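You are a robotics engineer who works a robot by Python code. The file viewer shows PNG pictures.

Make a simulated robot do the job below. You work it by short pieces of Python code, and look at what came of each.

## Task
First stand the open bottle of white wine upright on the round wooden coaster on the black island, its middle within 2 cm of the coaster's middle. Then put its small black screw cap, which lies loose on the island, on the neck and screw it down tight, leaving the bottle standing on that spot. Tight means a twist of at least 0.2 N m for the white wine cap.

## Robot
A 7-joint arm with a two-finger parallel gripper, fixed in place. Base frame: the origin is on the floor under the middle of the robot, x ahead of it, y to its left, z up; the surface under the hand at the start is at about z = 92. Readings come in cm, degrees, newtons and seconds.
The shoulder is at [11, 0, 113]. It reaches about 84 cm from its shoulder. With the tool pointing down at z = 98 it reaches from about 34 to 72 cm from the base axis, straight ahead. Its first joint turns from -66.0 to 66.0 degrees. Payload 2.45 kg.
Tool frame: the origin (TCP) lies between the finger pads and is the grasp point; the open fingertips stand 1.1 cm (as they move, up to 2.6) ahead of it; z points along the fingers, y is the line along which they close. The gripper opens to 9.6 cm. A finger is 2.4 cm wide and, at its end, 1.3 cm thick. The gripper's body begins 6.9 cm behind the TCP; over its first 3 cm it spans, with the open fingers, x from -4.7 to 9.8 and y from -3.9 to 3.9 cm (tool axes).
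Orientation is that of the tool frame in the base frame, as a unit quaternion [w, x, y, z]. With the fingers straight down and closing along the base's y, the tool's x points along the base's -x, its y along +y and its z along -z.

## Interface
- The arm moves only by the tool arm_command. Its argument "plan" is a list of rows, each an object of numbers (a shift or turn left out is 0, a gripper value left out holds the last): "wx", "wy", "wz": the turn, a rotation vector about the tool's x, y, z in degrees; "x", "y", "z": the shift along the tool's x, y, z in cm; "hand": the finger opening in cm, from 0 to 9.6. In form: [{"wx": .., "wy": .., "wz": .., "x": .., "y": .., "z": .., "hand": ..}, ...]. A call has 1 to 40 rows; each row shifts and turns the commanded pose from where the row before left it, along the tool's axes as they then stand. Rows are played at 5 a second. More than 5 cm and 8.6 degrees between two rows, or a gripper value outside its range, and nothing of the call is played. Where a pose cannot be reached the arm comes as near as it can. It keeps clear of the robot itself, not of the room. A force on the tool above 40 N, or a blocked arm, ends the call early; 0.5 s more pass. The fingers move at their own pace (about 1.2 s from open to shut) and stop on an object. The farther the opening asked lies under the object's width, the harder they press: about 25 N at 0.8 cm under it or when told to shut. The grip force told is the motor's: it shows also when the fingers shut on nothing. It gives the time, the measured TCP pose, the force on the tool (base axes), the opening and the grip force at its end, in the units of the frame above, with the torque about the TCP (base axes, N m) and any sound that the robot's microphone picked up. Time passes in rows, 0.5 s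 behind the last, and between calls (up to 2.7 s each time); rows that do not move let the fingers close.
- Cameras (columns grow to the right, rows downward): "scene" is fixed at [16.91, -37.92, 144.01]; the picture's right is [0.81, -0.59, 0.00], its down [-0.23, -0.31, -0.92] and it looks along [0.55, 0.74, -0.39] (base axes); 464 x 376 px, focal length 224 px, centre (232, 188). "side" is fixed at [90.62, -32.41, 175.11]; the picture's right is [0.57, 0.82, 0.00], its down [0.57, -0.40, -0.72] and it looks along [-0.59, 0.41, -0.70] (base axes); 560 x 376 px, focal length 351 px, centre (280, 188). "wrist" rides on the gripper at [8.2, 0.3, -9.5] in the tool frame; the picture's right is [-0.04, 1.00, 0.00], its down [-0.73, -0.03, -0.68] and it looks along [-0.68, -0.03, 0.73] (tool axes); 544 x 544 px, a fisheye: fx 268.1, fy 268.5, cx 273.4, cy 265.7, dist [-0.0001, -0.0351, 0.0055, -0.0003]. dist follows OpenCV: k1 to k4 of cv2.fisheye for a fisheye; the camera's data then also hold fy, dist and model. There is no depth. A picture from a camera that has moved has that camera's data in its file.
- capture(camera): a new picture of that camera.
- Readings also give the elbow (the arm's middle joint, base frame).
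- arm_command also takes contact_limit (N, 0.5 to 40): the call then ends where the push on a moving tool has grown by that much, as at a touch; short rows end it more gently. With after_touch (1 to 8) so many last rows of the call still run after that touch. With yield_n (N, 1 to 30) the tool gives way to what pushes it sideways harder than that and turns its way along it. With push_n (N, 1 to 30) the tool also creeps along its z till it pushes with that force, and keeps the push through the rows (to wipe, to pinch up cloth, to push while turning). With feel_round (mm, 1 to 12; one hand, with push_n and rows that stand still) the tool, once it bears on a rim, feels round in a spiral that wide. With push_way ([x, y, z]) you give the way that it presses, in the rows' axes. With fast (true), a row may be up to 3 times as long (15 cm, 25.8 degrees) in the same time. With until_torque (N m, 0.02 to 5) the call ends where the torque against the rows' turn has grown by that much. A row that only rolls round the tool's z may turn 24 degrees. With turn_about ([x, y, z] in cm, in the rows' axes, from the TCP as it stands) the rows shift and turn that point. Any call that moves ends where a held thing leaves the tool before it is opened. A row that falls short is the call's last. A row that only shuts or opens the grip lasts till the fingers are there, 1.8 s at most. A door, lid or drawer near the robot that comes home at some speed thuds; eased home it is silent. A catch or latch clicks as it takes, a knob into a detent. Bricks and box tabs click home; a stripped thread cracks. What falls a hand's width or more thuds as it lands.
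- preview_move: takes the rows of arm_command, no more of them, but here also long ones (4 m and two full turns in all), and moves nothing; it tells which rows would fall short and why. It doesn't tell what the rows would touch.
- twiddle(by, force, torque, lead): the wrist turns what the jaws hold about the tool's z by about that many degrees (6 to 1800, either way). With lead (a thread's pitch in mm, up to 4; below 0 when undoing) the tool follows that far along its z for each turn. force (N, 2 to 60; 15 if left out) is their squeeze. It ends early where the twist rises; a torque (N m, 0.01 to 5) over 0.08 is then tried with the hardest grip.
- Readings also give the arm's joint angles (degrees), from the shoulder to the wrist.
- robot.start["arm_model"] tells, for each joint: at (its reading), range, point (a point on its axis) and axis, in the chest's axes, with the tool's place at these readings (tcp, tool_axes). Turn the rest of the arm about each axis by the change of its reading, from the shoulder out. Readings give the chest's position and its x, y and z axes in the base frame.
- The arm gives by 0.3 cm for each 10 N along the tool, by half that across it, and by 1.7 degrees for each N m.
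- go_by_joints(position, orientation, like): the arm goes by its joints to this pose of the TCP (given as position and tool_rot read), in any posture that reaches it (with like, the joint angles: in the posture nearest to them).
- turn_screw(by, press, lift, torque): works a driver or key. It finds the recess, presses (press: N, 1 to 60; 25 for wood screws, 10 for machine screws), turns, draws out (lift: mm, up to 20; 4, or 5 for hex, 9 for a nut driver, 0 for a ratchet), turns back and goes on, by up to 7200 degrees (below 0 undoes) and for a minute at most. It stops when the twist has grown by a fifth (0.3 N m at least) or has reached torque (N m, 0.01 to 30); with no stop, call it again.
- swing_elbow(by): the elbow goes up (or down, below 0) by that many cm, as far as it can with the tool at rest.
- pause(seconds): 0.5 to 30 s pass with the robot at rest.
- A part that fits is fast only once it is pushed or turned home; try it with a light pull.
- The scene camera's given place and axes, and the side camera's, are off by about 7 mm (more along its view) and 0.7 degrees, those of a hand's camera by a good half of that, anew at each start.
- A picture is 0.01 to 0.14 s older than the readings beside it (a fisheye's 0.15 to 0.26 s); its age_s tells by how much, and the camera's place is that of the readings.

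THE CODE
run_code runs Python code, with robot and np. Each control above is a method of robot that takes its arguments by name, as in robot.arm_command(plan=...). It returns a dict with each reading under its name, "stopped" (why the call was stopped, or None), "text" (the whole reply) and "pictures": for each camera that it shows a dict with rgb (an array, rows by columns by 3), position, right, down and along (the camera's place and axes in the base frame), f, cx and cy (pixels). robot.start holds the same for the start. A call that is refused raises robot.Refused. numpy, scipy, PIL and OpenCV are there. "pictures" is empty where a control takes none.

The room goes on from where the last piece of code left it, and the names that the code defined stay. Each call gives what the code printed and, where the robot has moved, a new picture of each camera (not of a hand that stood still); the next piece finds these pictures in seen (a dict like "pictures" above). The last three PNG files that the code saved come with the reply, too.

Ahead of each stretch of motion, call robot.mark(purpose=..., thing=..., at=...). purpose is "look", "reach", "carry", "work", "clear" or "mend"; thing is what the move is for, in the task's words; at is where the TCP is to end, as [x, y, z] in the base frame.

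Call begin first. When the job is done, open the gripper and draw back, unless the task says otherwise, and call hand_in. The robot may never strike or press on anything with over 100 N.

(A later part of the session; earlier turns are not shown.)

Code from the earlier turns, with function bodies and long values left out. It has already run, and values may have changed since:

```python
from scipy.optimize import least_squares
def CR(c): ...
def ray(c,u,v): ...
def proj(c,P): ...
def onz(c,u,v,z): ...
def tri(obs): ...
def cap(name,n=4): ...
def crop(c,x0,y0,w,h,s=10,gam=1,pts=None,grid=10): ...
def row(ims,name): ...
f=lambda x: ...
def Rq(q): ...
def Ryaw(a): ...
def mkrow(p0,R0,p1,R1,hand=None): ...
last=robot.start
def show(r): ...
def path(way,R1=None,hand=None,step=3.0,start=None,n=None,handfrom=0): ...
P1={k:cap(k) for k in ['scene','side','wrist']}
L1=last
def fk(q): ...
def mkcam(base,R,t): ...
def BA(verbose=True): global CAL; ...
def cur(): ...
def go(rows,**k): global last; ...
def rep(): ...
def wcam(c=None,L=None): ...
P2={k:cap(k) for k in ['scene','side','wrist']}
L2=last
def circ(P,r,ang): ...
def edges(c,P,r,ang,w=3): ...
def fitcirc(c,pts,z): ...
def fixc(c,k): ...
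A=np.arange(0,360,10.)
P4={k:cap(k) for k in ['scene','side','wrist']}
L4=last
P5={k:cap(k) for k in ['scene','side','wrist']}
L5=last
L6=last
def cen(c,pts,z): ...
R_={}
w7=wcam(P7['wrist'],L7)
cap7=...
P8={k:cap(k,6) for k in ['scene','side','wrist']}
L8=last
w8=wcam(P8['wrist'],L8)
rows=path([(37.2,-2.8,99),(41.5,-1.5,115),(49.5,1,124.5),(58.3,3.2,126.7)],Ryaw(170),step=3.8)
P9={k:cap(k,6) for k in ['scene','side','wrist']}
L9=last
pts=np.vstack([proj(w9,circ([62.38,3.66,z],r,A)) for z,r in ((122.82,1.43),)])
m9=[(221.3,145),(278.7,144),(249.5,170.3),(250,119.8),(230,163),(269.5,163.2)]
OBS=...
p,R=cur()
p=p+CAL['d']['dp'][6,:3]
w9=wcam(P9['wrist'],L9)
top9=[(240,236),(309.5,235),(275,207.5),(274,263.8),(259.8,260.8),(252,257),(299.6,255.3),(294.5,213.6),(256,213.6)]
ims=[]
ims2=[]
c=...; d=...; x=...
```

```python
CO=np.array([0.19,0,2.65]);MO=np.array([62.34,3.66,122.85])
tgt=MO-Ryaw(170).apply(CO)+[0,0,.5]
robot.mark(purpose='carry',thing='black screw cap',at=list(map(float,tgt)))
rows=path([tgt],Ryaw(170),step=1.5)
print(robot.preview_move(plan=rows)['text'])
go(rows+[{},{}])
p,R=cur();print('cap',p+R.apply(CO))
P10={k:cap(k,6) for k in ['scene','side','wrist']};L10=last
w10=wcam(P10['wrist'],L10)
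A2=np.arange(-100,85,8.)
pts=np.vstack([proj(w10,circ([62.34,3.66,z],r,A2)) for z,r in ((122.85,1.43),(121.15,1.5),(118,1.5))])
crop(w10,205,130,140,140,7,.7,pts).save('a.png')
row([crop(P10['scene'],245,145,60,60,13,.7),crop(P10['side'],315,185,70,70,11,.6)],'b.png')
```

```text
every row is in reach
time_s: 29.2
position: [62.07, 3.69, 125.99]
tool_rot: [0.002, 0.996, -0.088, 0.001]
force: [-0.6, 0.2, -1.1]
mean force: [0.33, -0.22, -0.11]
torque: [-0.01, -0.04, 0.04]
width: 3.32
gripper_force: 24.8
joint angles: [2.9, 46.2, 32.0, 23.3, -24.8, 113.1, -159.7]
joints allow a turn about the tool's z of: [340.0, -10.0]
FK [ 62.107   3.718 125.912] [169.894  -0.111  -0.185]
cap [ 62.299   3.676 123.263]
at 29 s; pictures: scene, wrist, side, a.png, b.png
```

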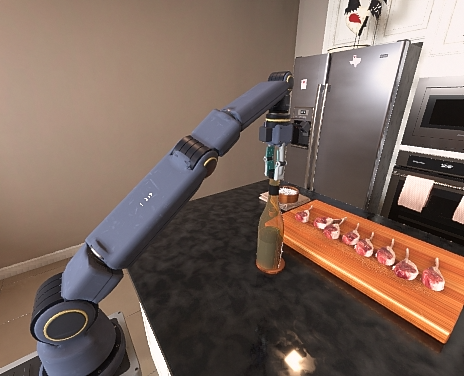

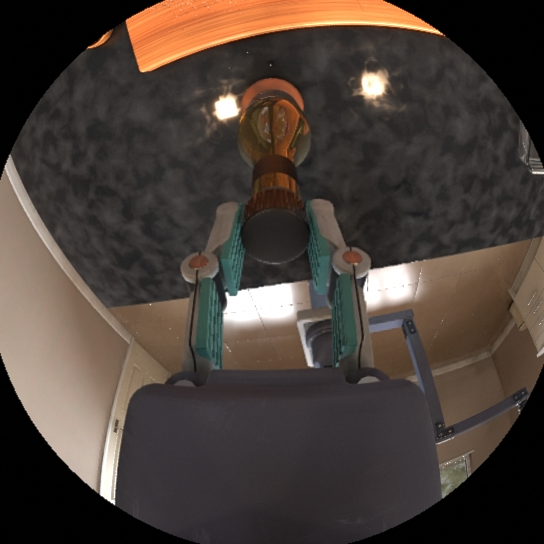

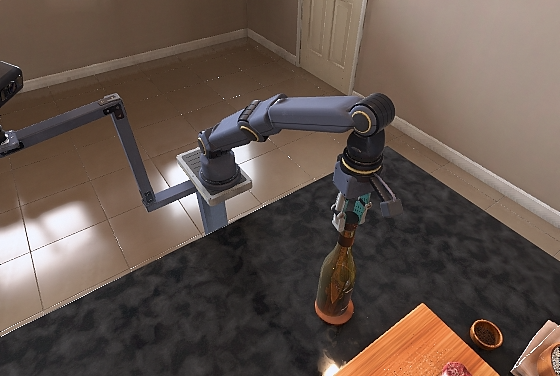

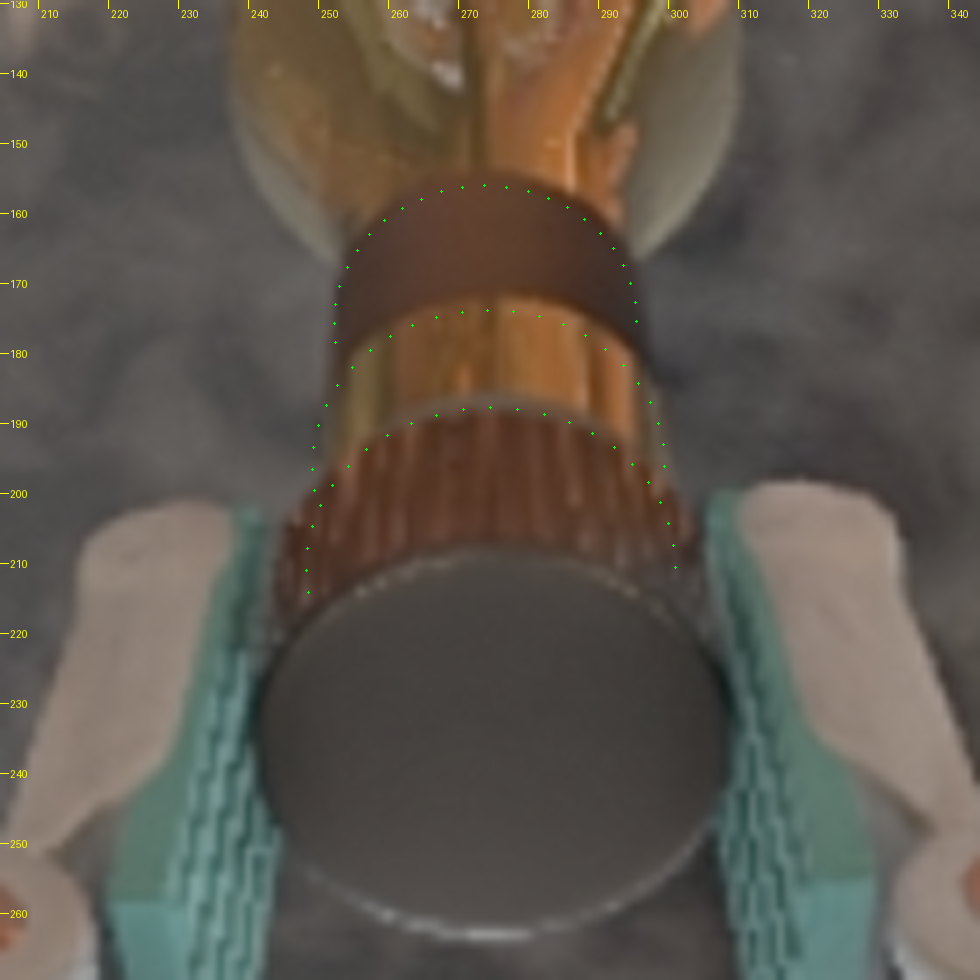

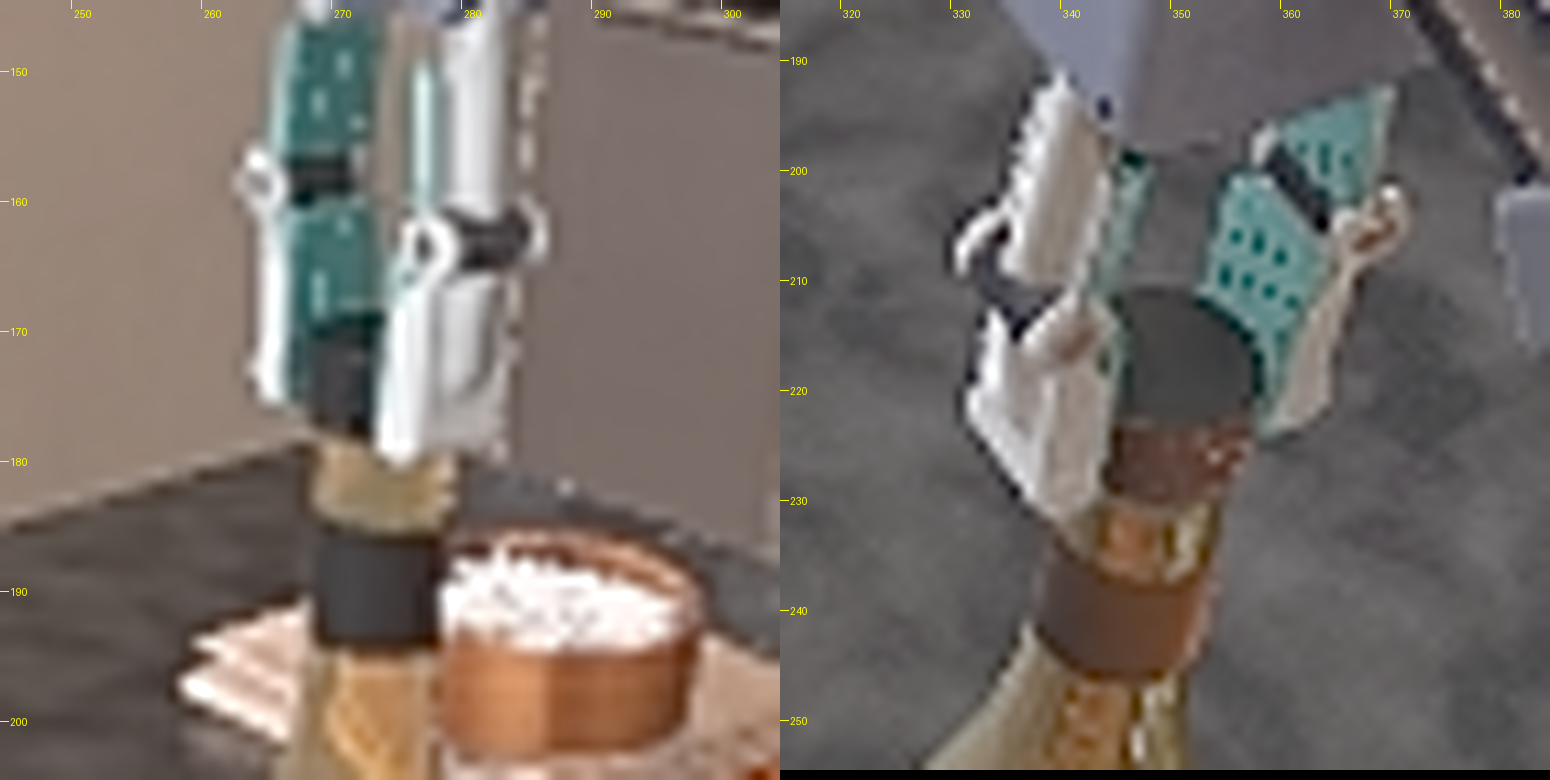

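```python
robot.mark(purpose='carry',thing='black screw cap',at=[62.2,3.7,124.1])
go([{'x':.1,'z':.15}]+[{'z':.2}]*11,contact_limit=5)
def look():
    global PP,LL
    p,R=cur();print('cap',p+R.apply(CO))
    PP={k:cap(k,5) for k in ['scene','side','wrist']};LL=last
    w=wcam(PP['wrist'],LL)
    row([crop(w,195,60,160,220,5,.7),crop(PP['scene'],245,145,60,135,8,.7),crop(PP['side'],305,190,80,138,8,.6)],'a.png')
    return PP
P11=look()
```

```text
time_s: 30.6
position: [62.2, 3.69, 125.68]
tool_rot: [0.001, 0.996, -0.088, 0.001]
force: [-0.3, 0.1, 0.3]
torque: [-0.03, -0.03, 0.01]
width: 3.32
gripper_force: 25.0
joint angles: [3.5, 45.7, 32.1, 25.0, -24.4, 112.0, -159.4]
joints allow a turn about the tool's z of: [340.0, -10.0]
stopped in row 4: the force on the tool changed by as much as was asked; the commanded pose now lies on the row's line, as far along as the tool got
FK [ 62.169   3.669 125.654] [169.869  -0.157  -0.126]
cap [ 62.363   3.63  123.004]
at 32 s; pictures: scene, wrist, side, a.png
```

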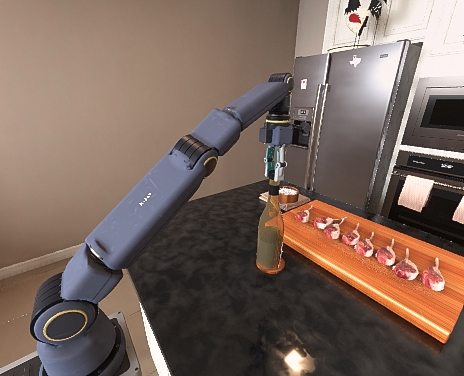

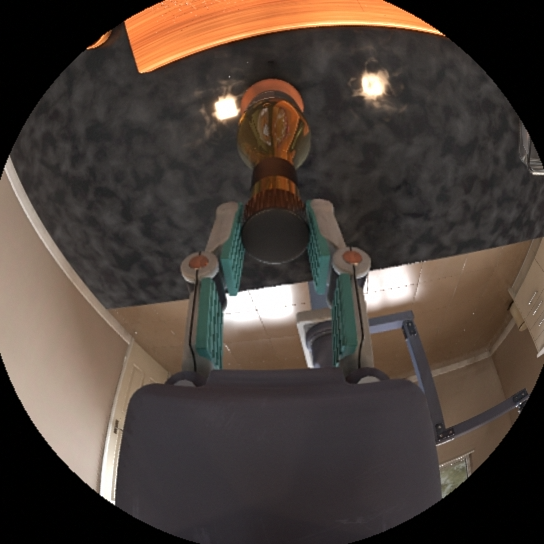

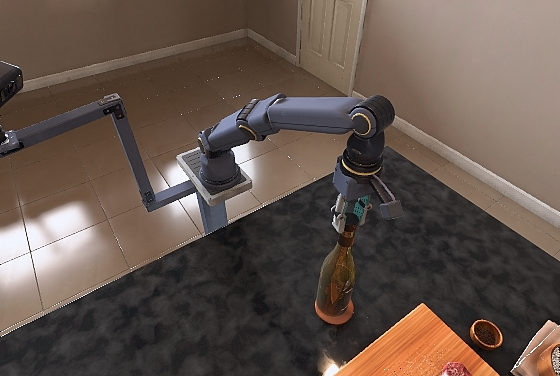

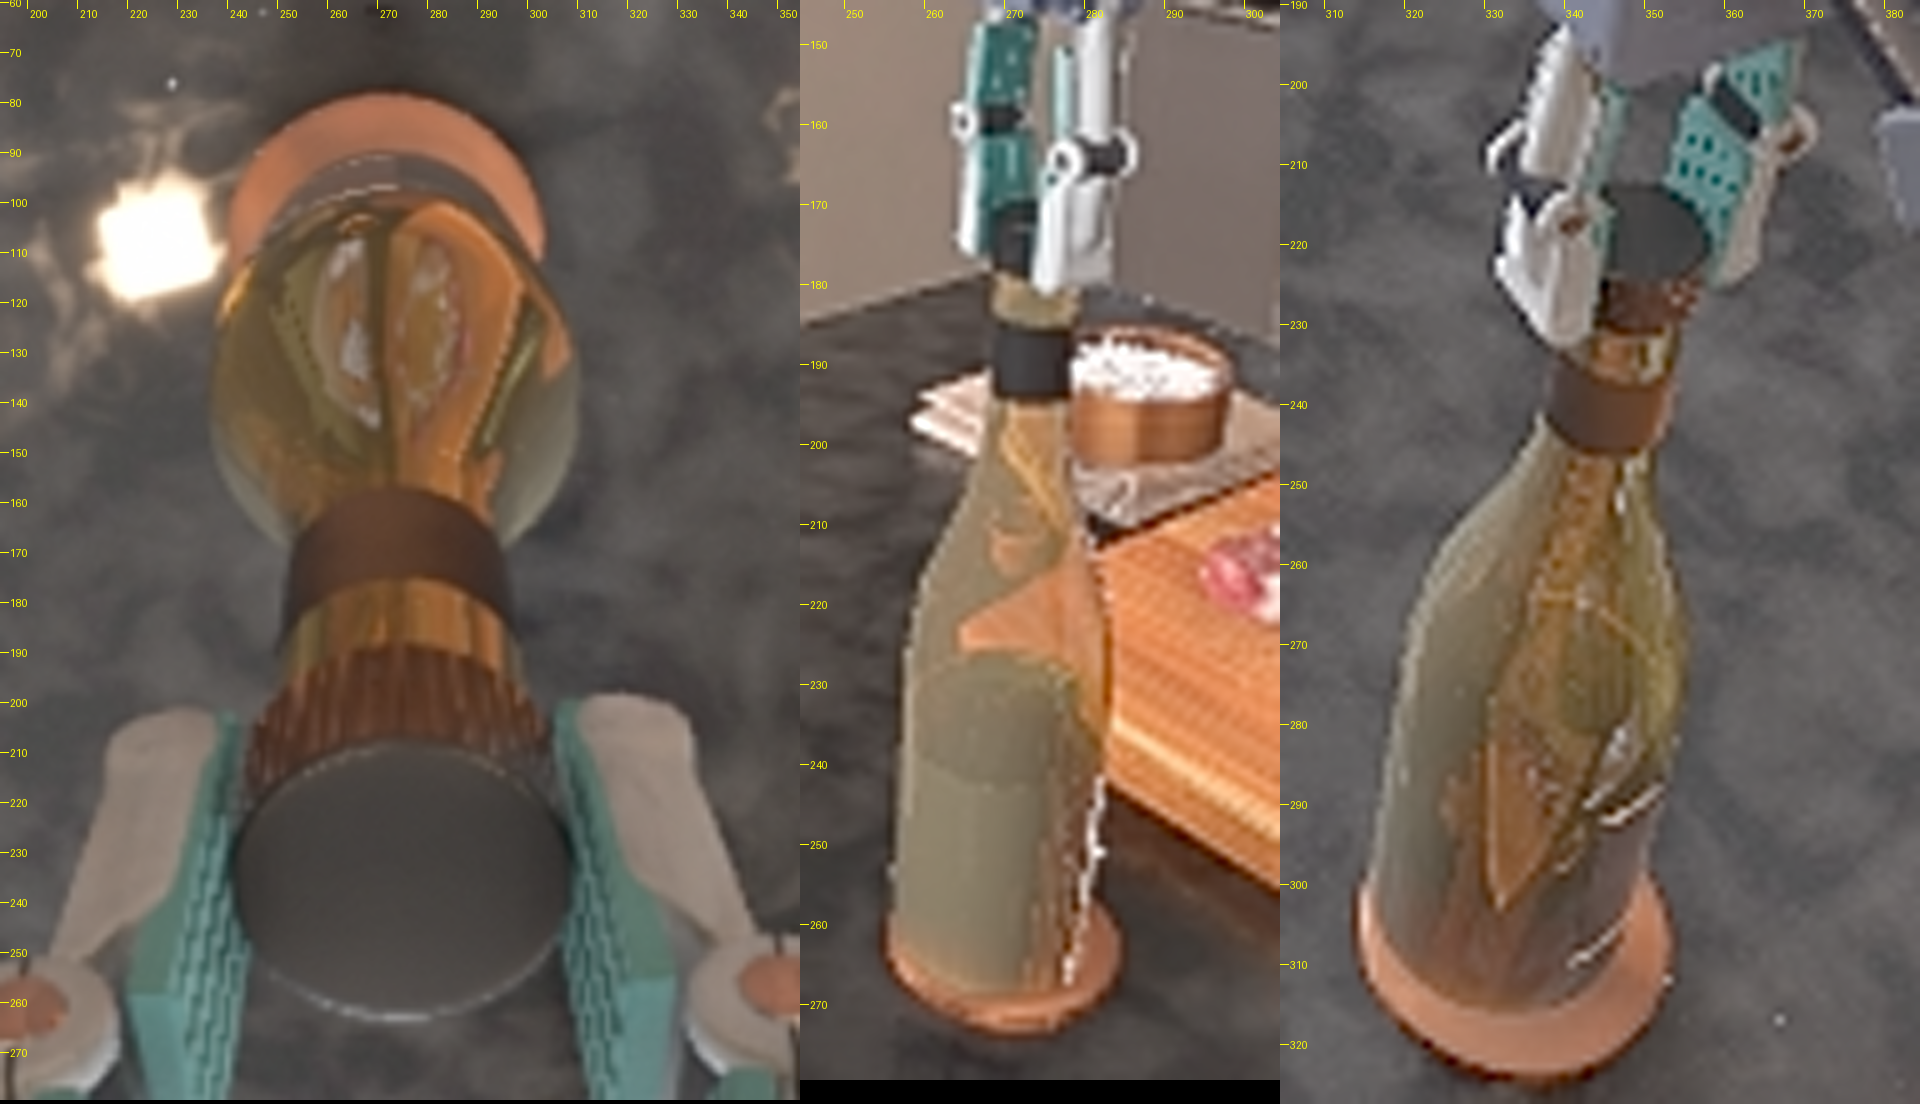

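```python
L11=LL
w11=wcam(P11['wrist'],L11);w2=wcam(P2['wrist'],L2);w4=wcam(P4['wrist'],L4);w5=wcam(P5['wrist'],L5);w1c=wcam(P1['wrist'],L1)
def rres(c,pts,X,r):
    Q=np.array([onz(c,u,v,X[2])[:2] for u,v in pts]);return np.linalg.norm(Q-X[:2],axis=1)-r
near=np.arange(110,251,5.)
D=[]
for c,M in ((w2,[43.94,24.97,121.76]),(w4,[62.38,3.7,122.83]),(w5,[62.34,3.6,122.83]),(w1c,[43.95,24.98,121.76])):
    M=np.array(M)
    D.append((c,M,edges(c,M,1.43,np.r_[np.arange(-25,26,5.),np.arange(130,231,10.),85,90,95,265,270,275],1.5),edges(c,M-[0,0,1.7],1.5,near,2),edges(c,M-[0,0,4.85],1.5,near,2)))
def rs(x):
    r=[]
    for i,(c,M,e0,e1,e2) in enumerate(D):
        X=M+[x[4+2*i],x[5+2*i],0]
        r+=[rres(c,e0,X,x[0]),rres(c,e1,X-[0,0,x[2]],x[1]),rres(c,e2,X-[0,0,x[3]],x[1])]
    return np.concatenate(r)
s=least_squares(rs,[1.43,1.5,1.7,4.85]+[0]*8,loss='soft_l1',f_scale=.02);print(s.x,np.std(s.fun));BM=s.x[:4]
p,R=cur();Cb=p+R.apply(CO)
n2=np.arange(-80,61,5.)
ec=edges(w9,fk(L9['joint angles'])[0]+fk(L9['joint angles'])[1].apply(CO),1.67,n2,2)
x=fitcirc(w11,ec,Cb[2]);print('capbottom',x,R.inv().apply(np.r_[x[0][:2],Cb[2]]-p))
def neck(c,z,M=[62.38,3.66]):
    M=np.r_[M,z]
    e1=edges(c,M-[0,0,BM[2]],BM[1],n2,3);e2=edges(c,M-[0,0,BM[3]],BM[1],n2,3)
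    s=least_squares(lambda x:np.r_[rres(c,e1,np.r_[x,z-BM[2]],BM[1]),rres(c,e2,np.r_[x,z-BM[3]],BM[1])],M[:2],loss='soft_l1',f_scale=.02)
    return s.x,np.median(np.abs(s.fun)),np.vstack([e1,e2])
for z in (122.8,122.9,123.0,123.1):
    x,e,pts=neck(w11,z);print(z,x,e,R.inv().apply(np.r_[x,z]-p), 'w10',neck(w10,z)[:2])
crop(w11,225,140,100,100,11,.7,np.vstack([pts,ec])).save('a.png')
row([crop(P11['scene'],258,160,32,40,22,.7),crop(P11['side'],328,208,40,40,22,.6)],'b.png')
```

```text
[ 1.437  1.519  1.691  4.87   0.024  0.003  0.046  0.016 -0.029 -0.001
 -0.001  0.022] 0.025873557418921923
capbottom (array([62.384,  3.639,  1.629]), np.float64(0.03445966760420839)) [ 0.209 -0.013  2.65 ]
122.8 [62.411  3.625] 0.020615108684402417 [ 0.237 -0.004  2.854] w10 (array([62.432,  3.611]), np.float64(0.025125147667200753))
122.9 [62.446  3.615] 0.014118978842068808 [ 0.274 -0.     2.755] w10 (array([62.466,  3.603]), np.float64(0.020888058444693325))
123.0 [62.48   3.604] 0.012460094903616215 [0.309 0.004 2.655] w10 (array([62.499,  3.592]), np.float64(0.014678878592212397))
123.1 [62.514  3.593] 0.012956809914231315 [0.345 0.01  2.555] w10 (array([62.535,  3.589]), np.float64(0.012235547884104636))
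at 32 s; pictures: a.png, b.png
```

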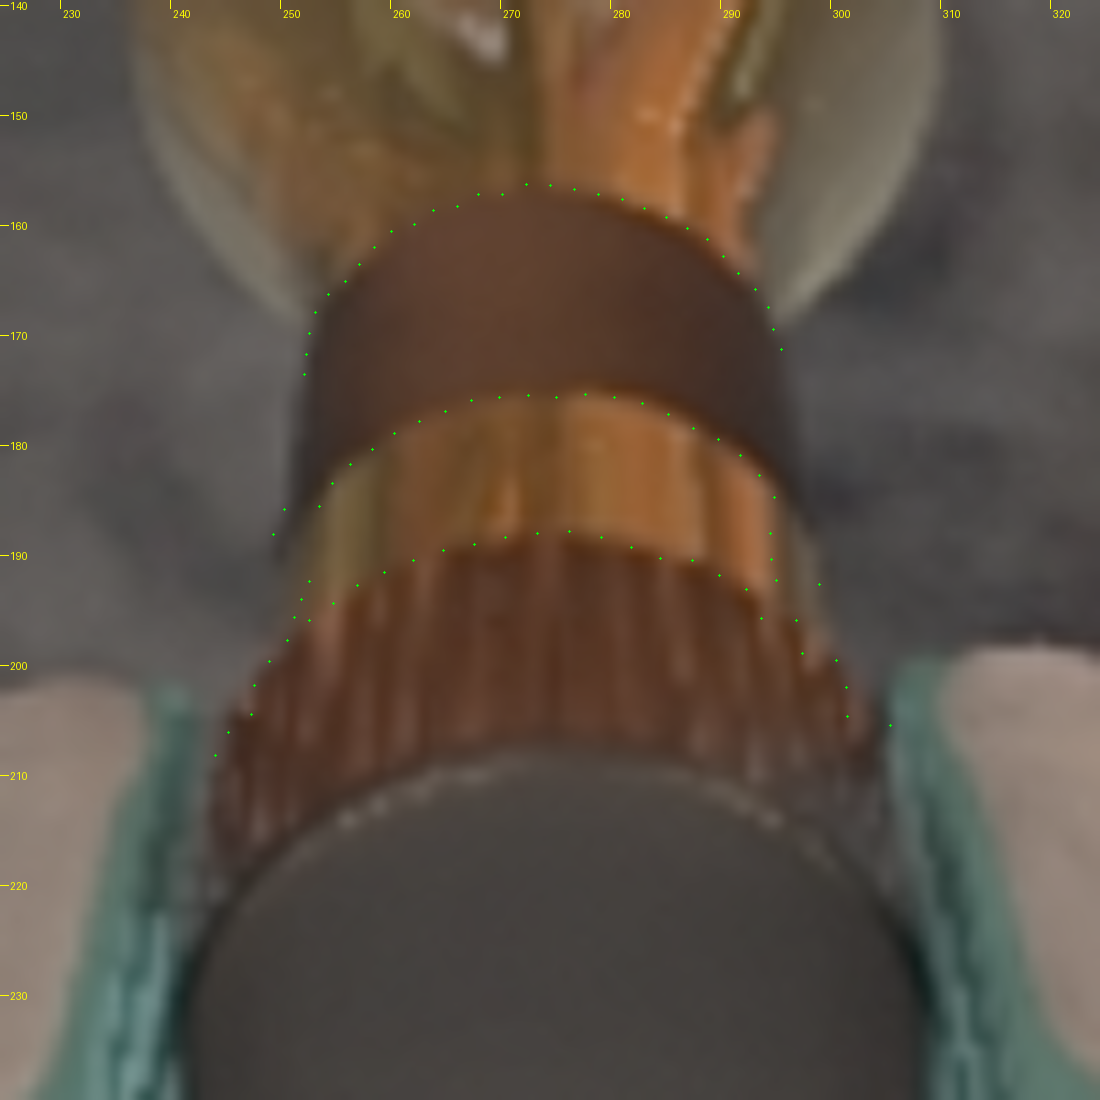

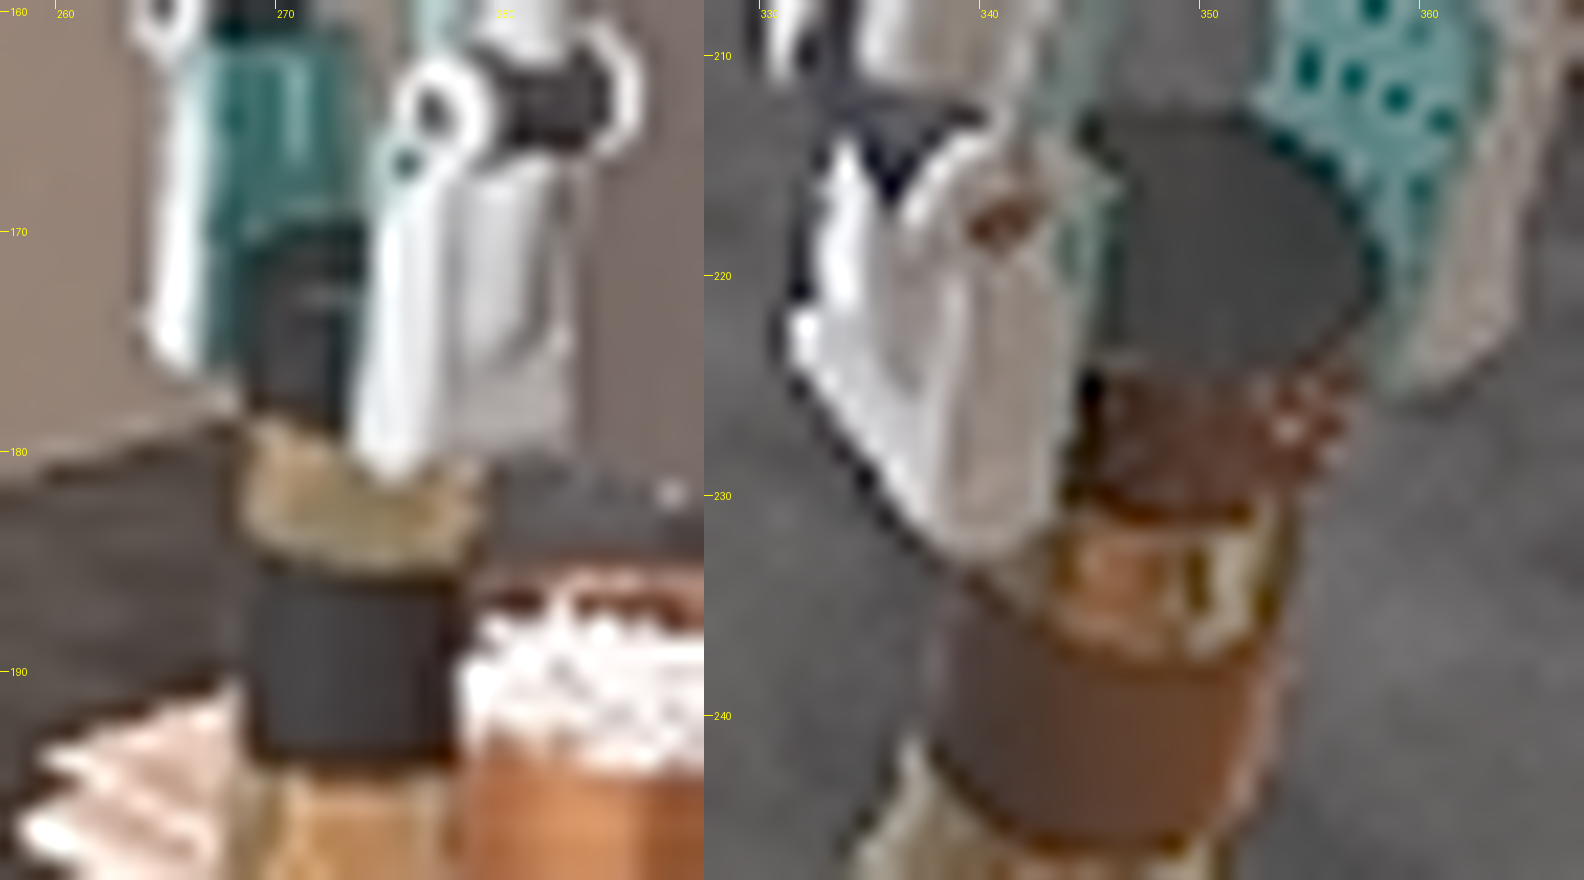

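```python
robot.mark(purpose='carry',thing='black screw cap',at=[62.3,3.65,124.3])
go([{'x':.13},{'z':.1}]+[{'z':.15}]*12,contact_limit=6)
P12=look();L12=LL
w12=wcam(P12['wrist'],L12);p,R=cur()
x,e,pts=neck(w12,123.0,[62.48,3.6]);print(x,e,R.inv().apply(np.r_[x,123]-p))
```

```text
time_s: 33.6
position: [62.23, 3.7, 125.68]
tool_rot: [0.002, 0.996, -0.088, 0.001]
force: [-0.3, 0.7, 0.3]
torque: [0.01, 0.01, -0.01]
width: 3.32
gripper_force: 24.6
joint angles: [3.3, 45.9, 32.0, 24.7, -24.5, 112.2, -159.4]
joints allow a turn about the tool's z of: [340.0, -10.0]
stopped in row 5: the force on the tool changed by as much as was asked; the commanded pose now lies on the row's line, as far along as the tool got
FK [ 62.182   3.712 125.594] [169.847  -0.034  -0.218]
cap [ 62.37    3.668 122.944]
[62.476  3.612] 0.010653678607241313 [0.304 0.037 2.594]
at 35 s; pictures: scene, wrist, side, a.png
```

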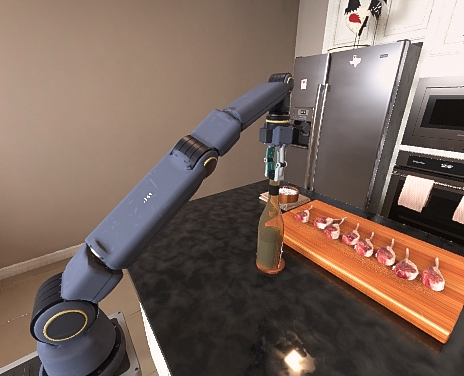

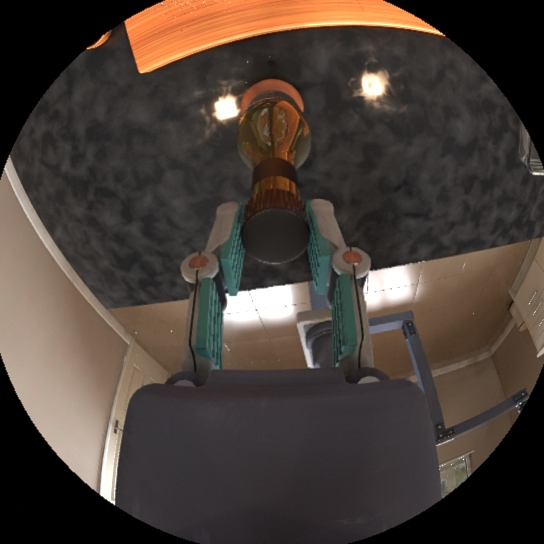

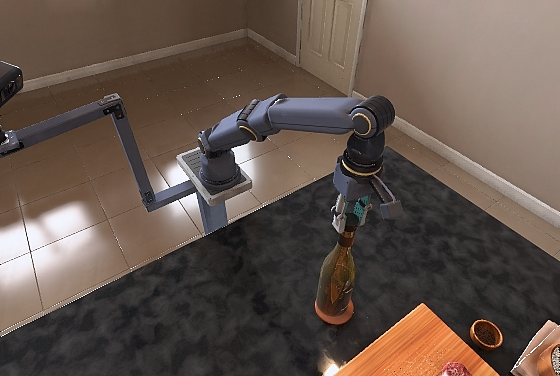

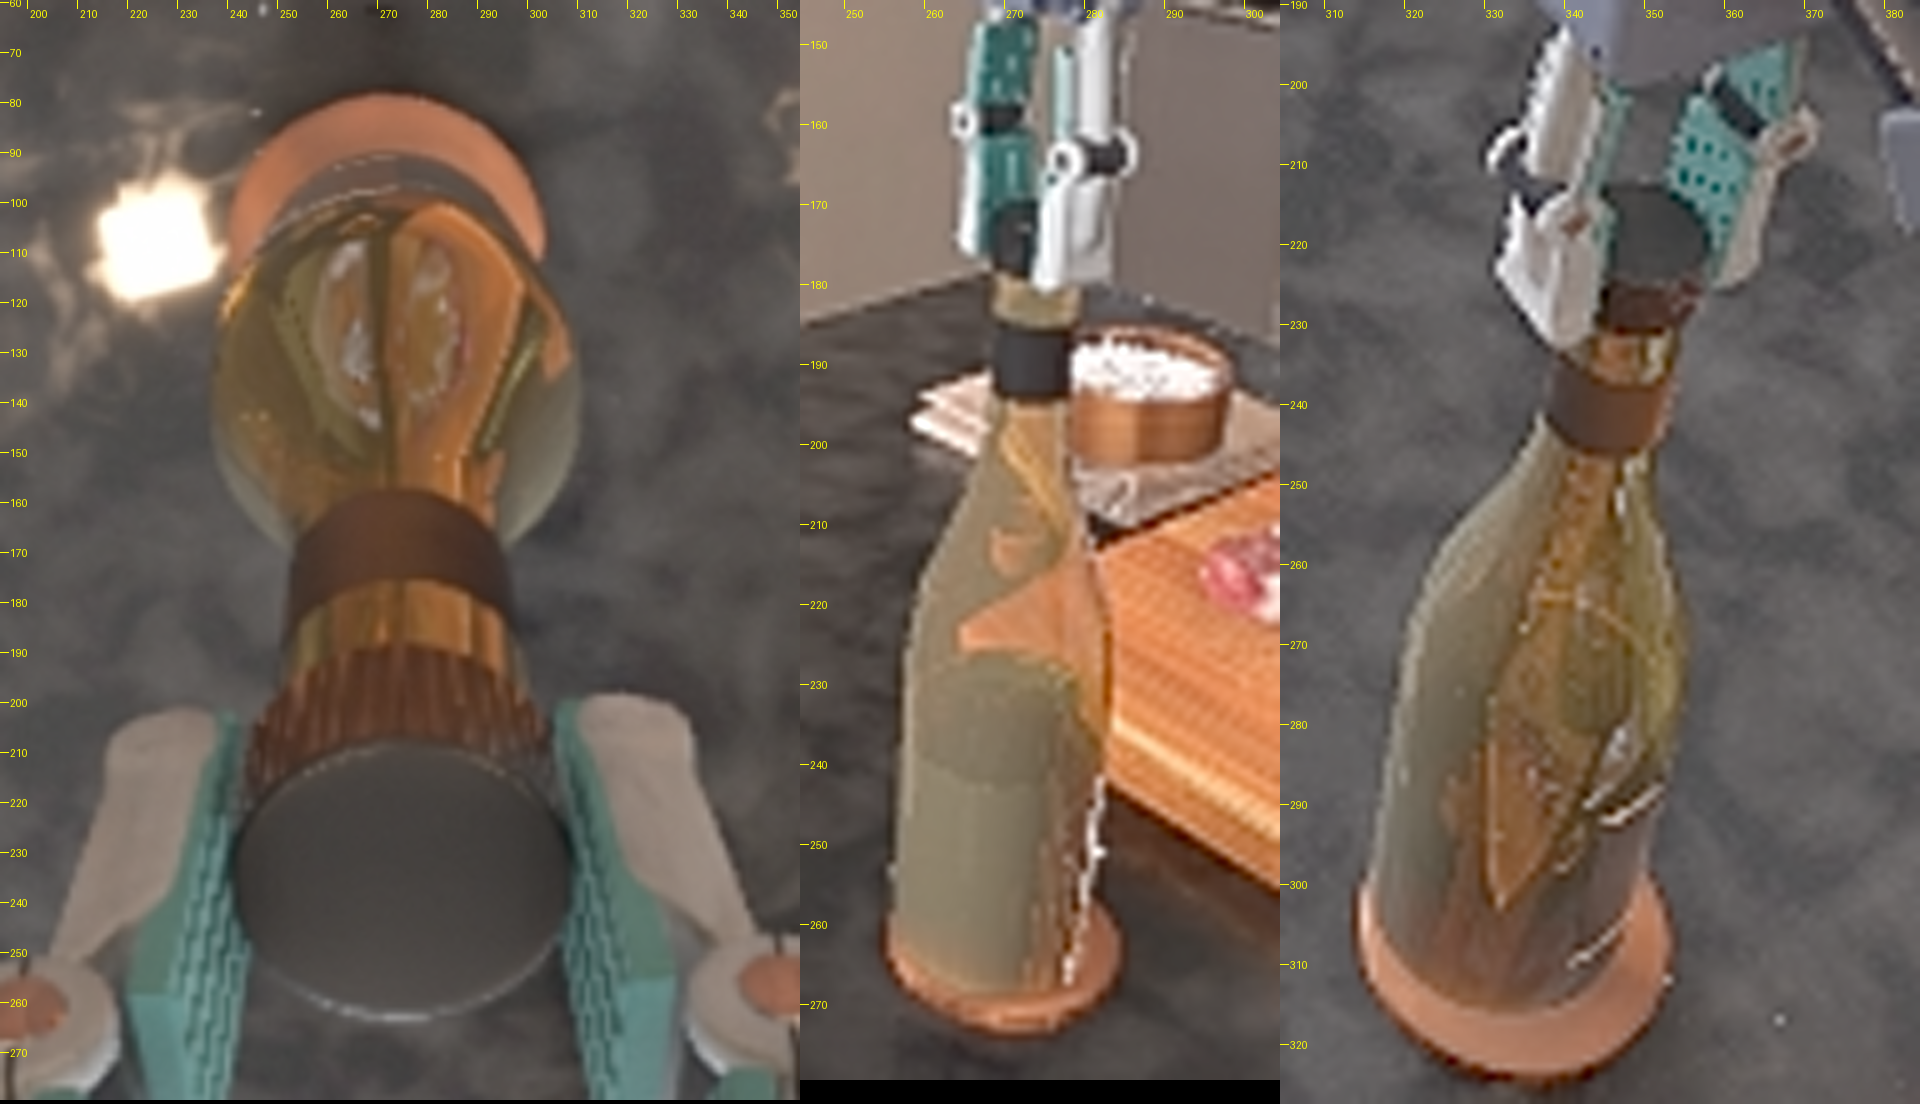

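```python
robot.mark(purpose='mend',thing='black screw cap',at=[62.3,3.65,125.8])
go([{'x':.1,'y':.03,'z':-.12},{},{}])
def meas():
    c=wcam(cap('wrist',6));p,R=cur()
    x,e,pts=neck(c,123.0,[62.48,3.6]);print('neck',x,e,R.inv().apply(np.r_[x,123]-p));return c
c=meas()
crop(c,225,140,100,100,9,.7).save('a.png')
```

```text
time_s: 35.9
position: [62.34, 3.84, 125.7]
tool_rot: [0.002, 0.996, -0.088, 0.001]
force: [0.5, 1.1, -0.1]
mean force: [-0.23, -0.02, 0.1]
torque: [-0.04, 0.01, -0.02]
width: 3.32
gripper_force: 24.6
joint angles: [2.4, 47.1, 31.6, 21.8, -25.0, 113.5, -160.1]
joints allow a turn about the tool's z of: [340.0, -10.0]
FK [ 62.365   3.682 125.701] [169.863  -0.134  -0.202]
neck [62.49   3.594] 0.013970025392594732 [0.13  0.056 2.702]
at 36 s; pictures: scene, wrist, side, a.png
```

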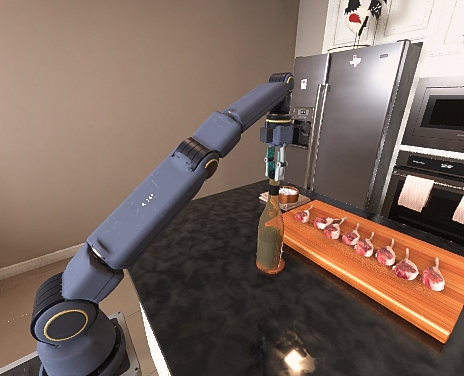

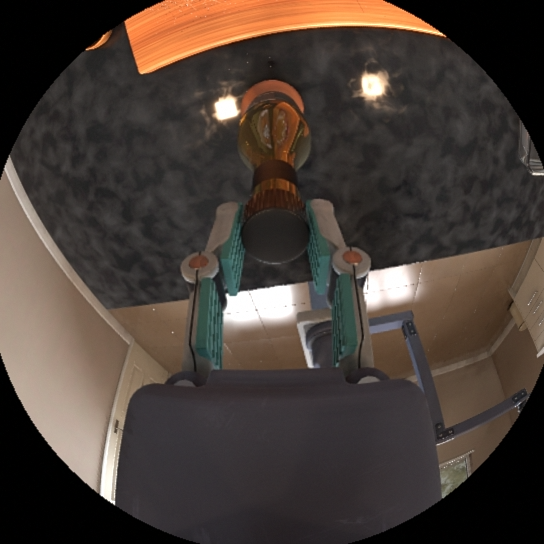

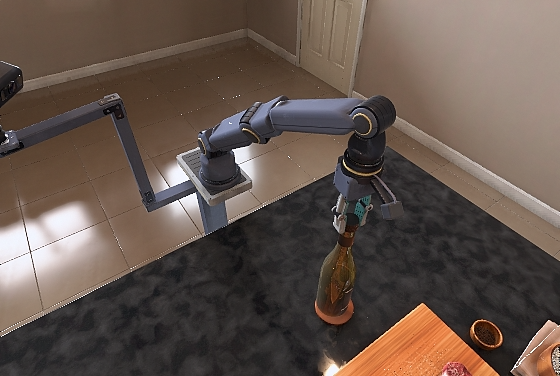

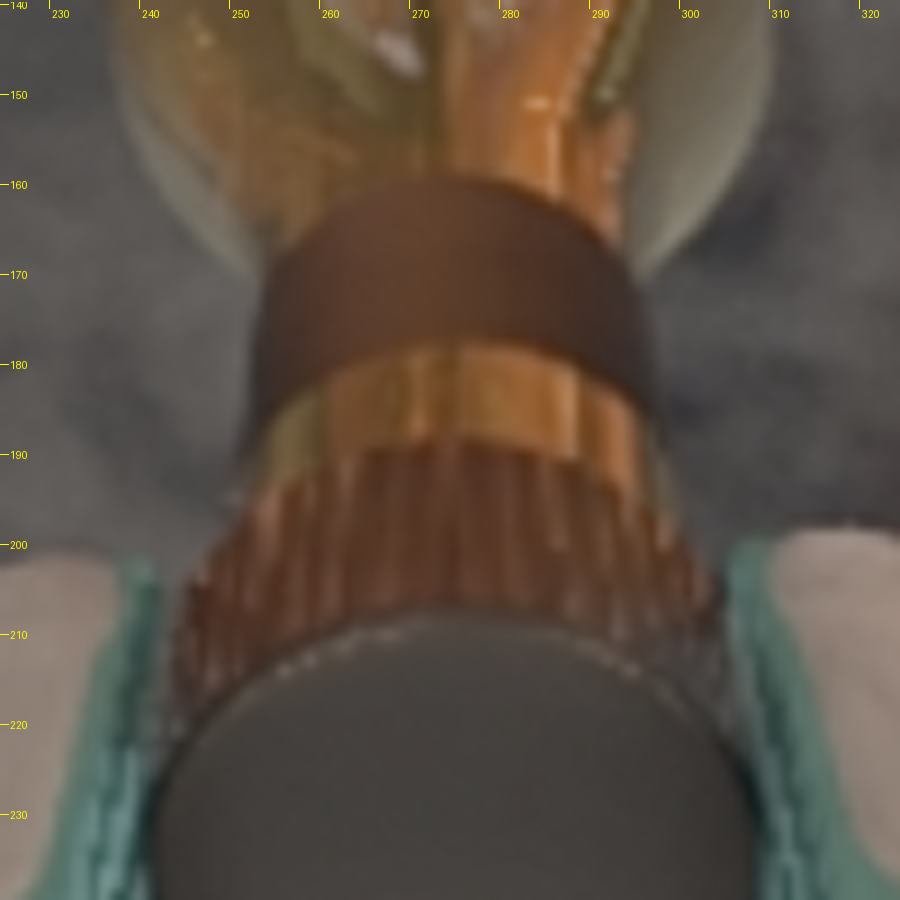

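```python
robot.mark(purpose='carry',thing='black screw cap',at=[62.3,3.65,124.3])
go([{'y':.05,'z':.05},{'z':.1}]+[{'z':.15}]*13,contact_limit=7)
P13=look();L13=LL
try: meas()
except Exception as e: print(e)
```

```text
time_s: 37.9
position: [62.41, 3.64, 125.73]
tool_rot: [0.002, 0.996, -0.088, 0.001]
force: [0.1, -0.3, 0.9]
torque: [0.01, 0.03, -0.02]
width: 3.32
gripper_force: 24.8
joint angles: [2.5, 47.1, 31.6, 22.0, -25.0, 113.4, -160.1]
joints allow a turn about the tool's z of: [340.0, -10.0]
stopped in row 6: the force on the tool changed by as much as was asked; the commanded pose now lies on the row's line, as far along as the tool got
FK [ 62.381   3.625 125.619] [169.841  -0.059  -0.249]
cap [ 62.571   3.58  122.969]
neck [62.476  3.55 ] 0.01661713350345373 [0.102 0.047 2.619]
at 40 s; pictures: scene, wrist, side, a.png
```

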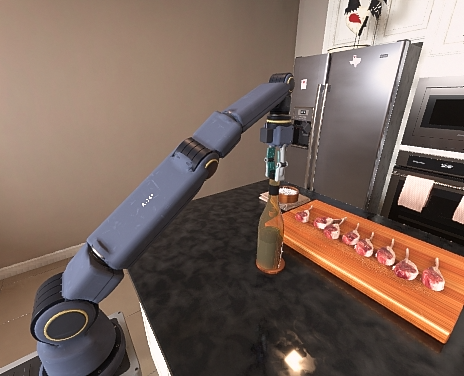

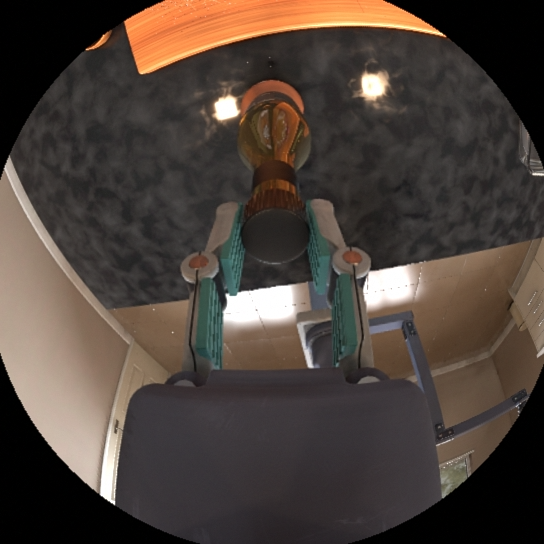

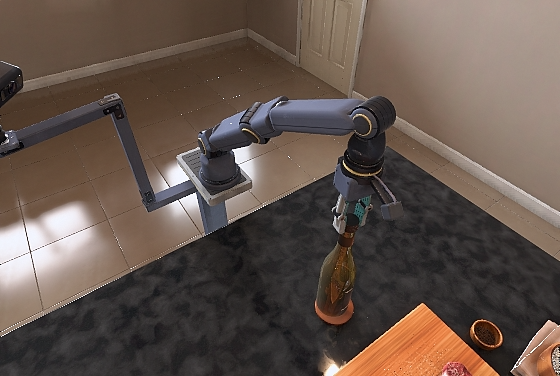

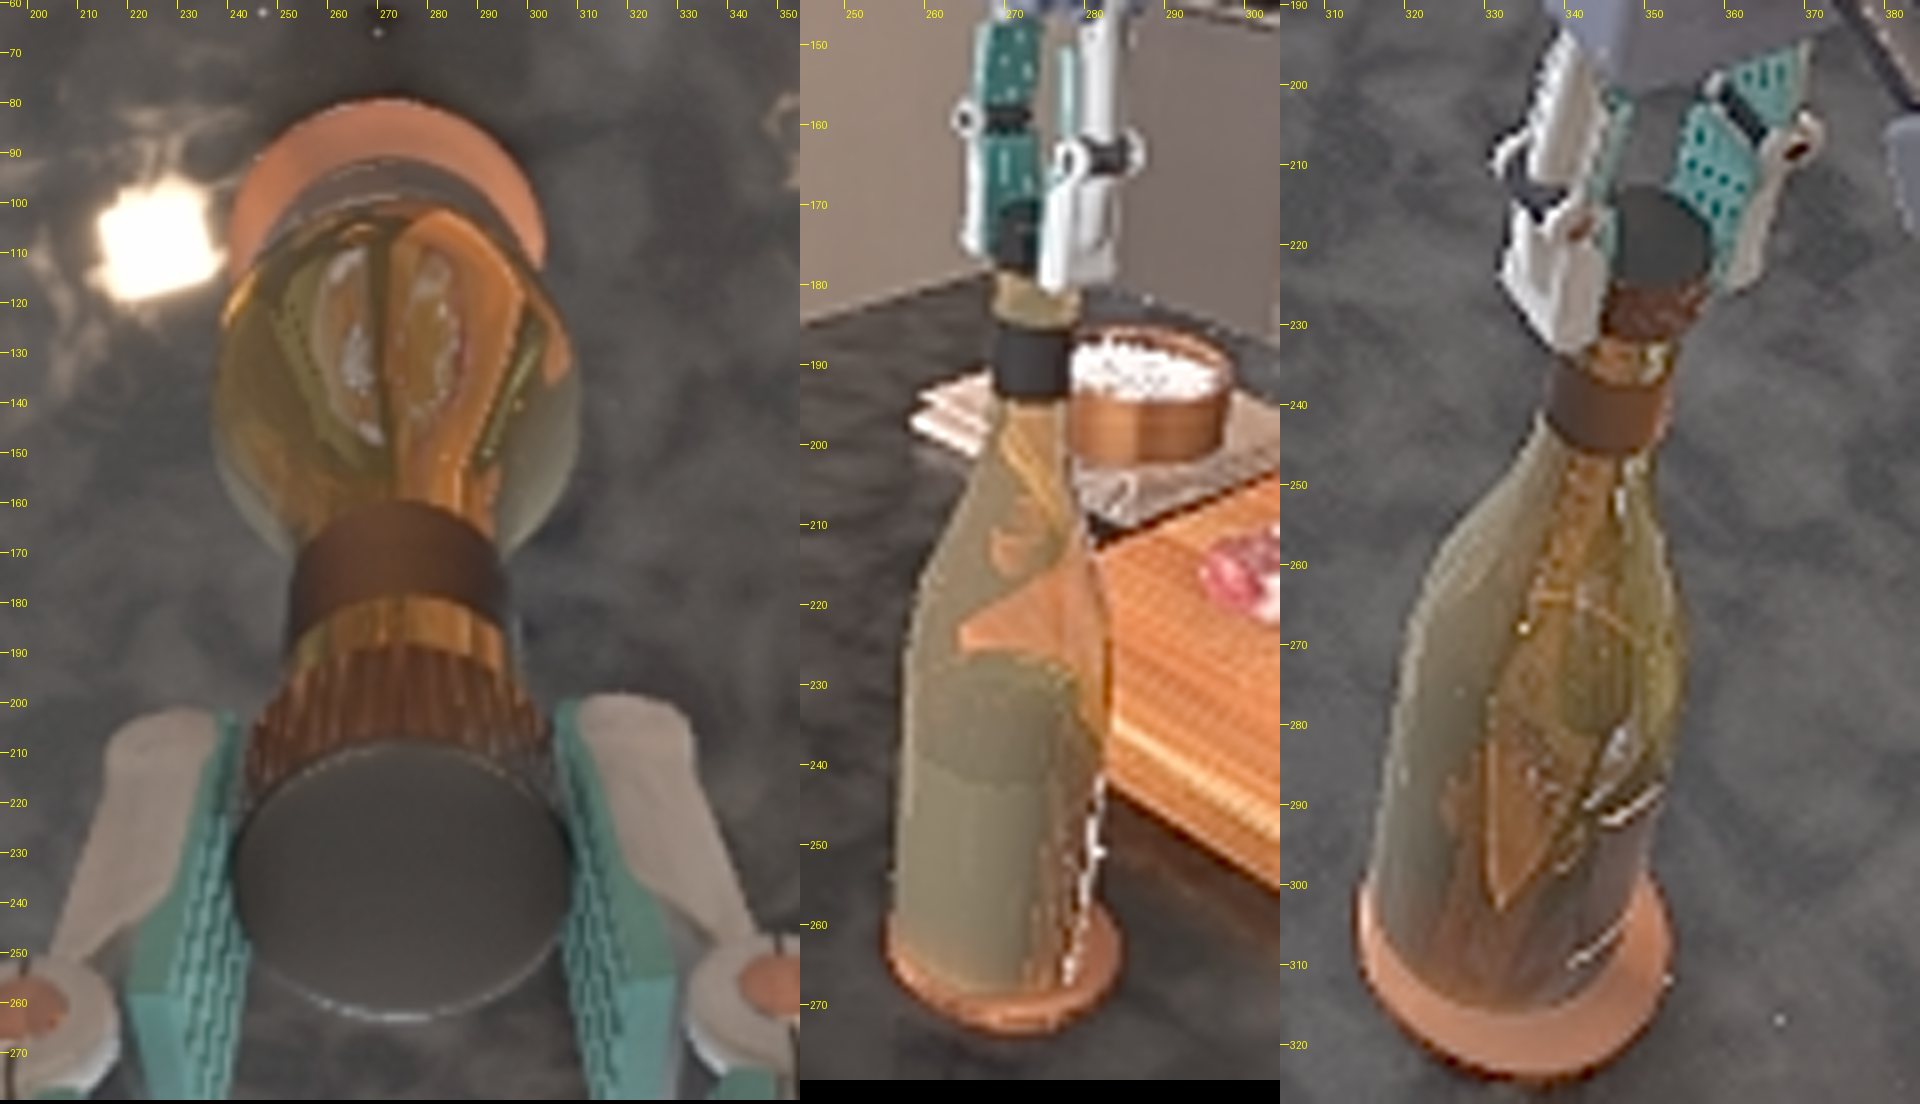

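```python
robot.mark(purpose='mend',thing='black screw cap',at=[62.28,3.63,125.68])
go([{'x':-.1,'y':.02,'z':-.04},{},{}])
c=meas()
crop(c,225,140,100,100,9,.7).save('a.png')
```

```text
time_s: 41.1
position: [62.41, 3.65, 125.73]
tool_rot: [0.002, 0.996, -0.088, 0.001]
force: [0.2, -0.8, 1.0]
mean force: [0.23, 0.07, 0.47]
torque: [-0.02, -0.01, 0.01]
width: 3.32
gripper_force: 24.8
joint angles: [2.5, 47.1, 31.6, 22.0, -25.0, 113.4, -160.1]
joints allow a turn about the tool's z of: [340.0, -10.0]
FK [ 62.381   3.625 125.619] [169.841  -0.059  -0.249]
neck [62.471  3.55 ] 0.01727540872311195 [0.097 0.048 2.619]
at 42 s; pictures: scene, wrist, side, a.png
```

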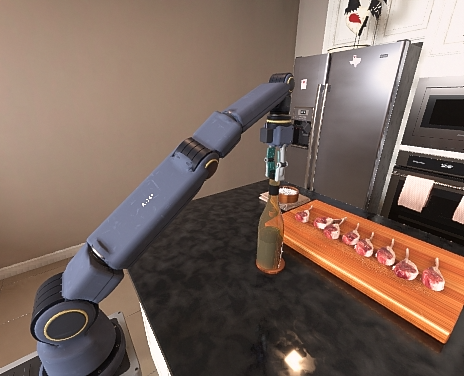

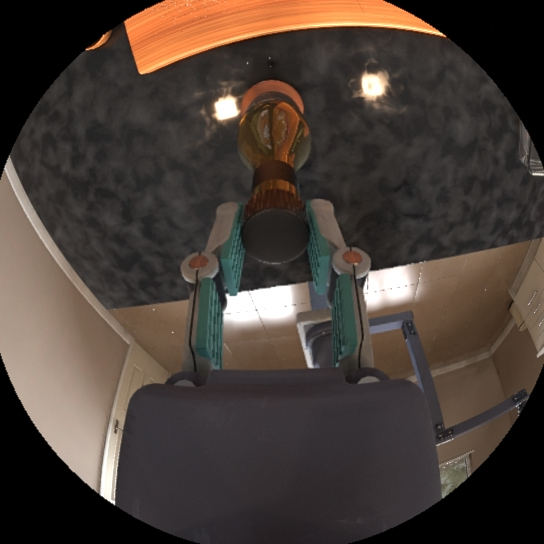

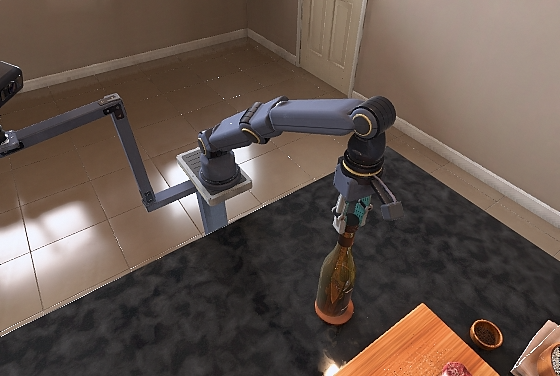

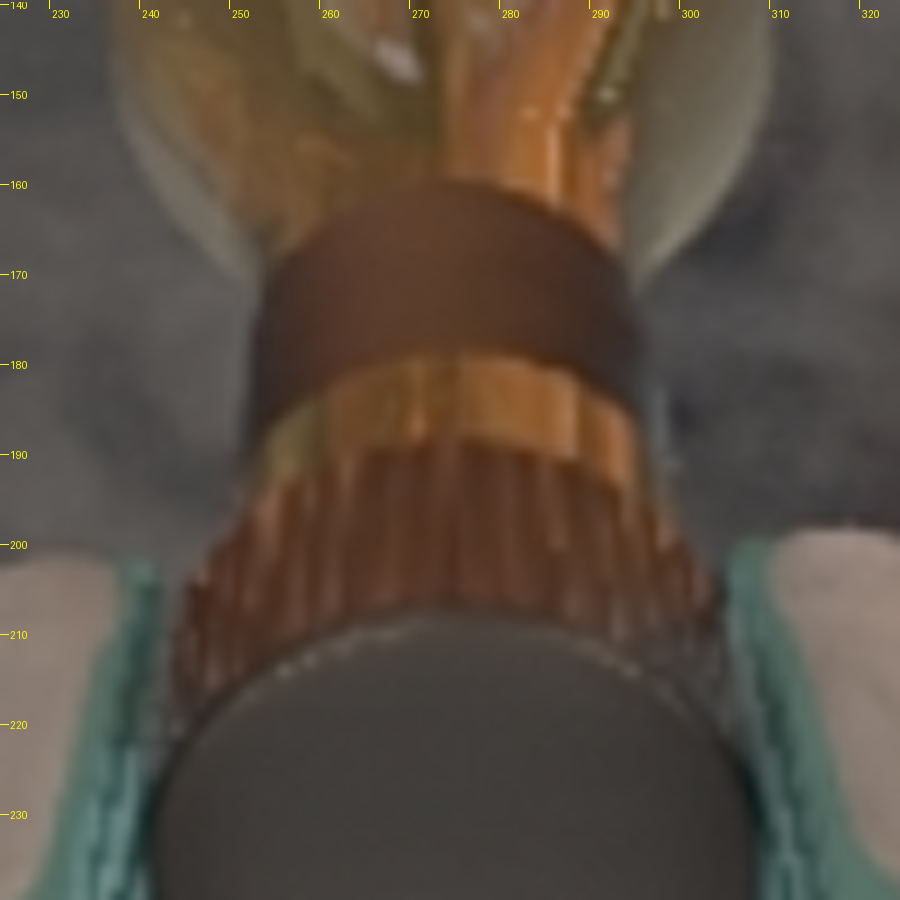

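```python
robot.mark(purpose='work',thing='black screw cap',at=[62.28,3.63,124.3])
go([{}]*5,push_n=8,feel_round=2.5)
P14=look();L14=LL
```

```text
time_s: 53.2
position: [62.48, 3.79, 124.39]
tool_rot: [0.002, 0.996, -0.087, 0.002]
force: [-0.8, -0.7, 0.4]
mean force: [-0.12, -0.05, 7.11]
torque: [-0.06, 0.01, 0.0]
width: 3.32
gripper_force: 25.0
joint angles: [5.4, 43.8, 32.2, 32.0, -23.0, 107.3, -158.2]
joints allow a turn about the tool's z of: [340.0, -10.0]
the tool went since the first touch: [0.06, 0.03, -1.28]
stopped in row 5: it sank and bears again, or is held from two sides; the commanded pose is now the measured one
FK [ 62.368   3.763 124.327] [169.953  -0.302  -0.177]
cap [ 62.569   3.721 121.678]
at 54 s; pictures: scene, wrist, side, a.png
```

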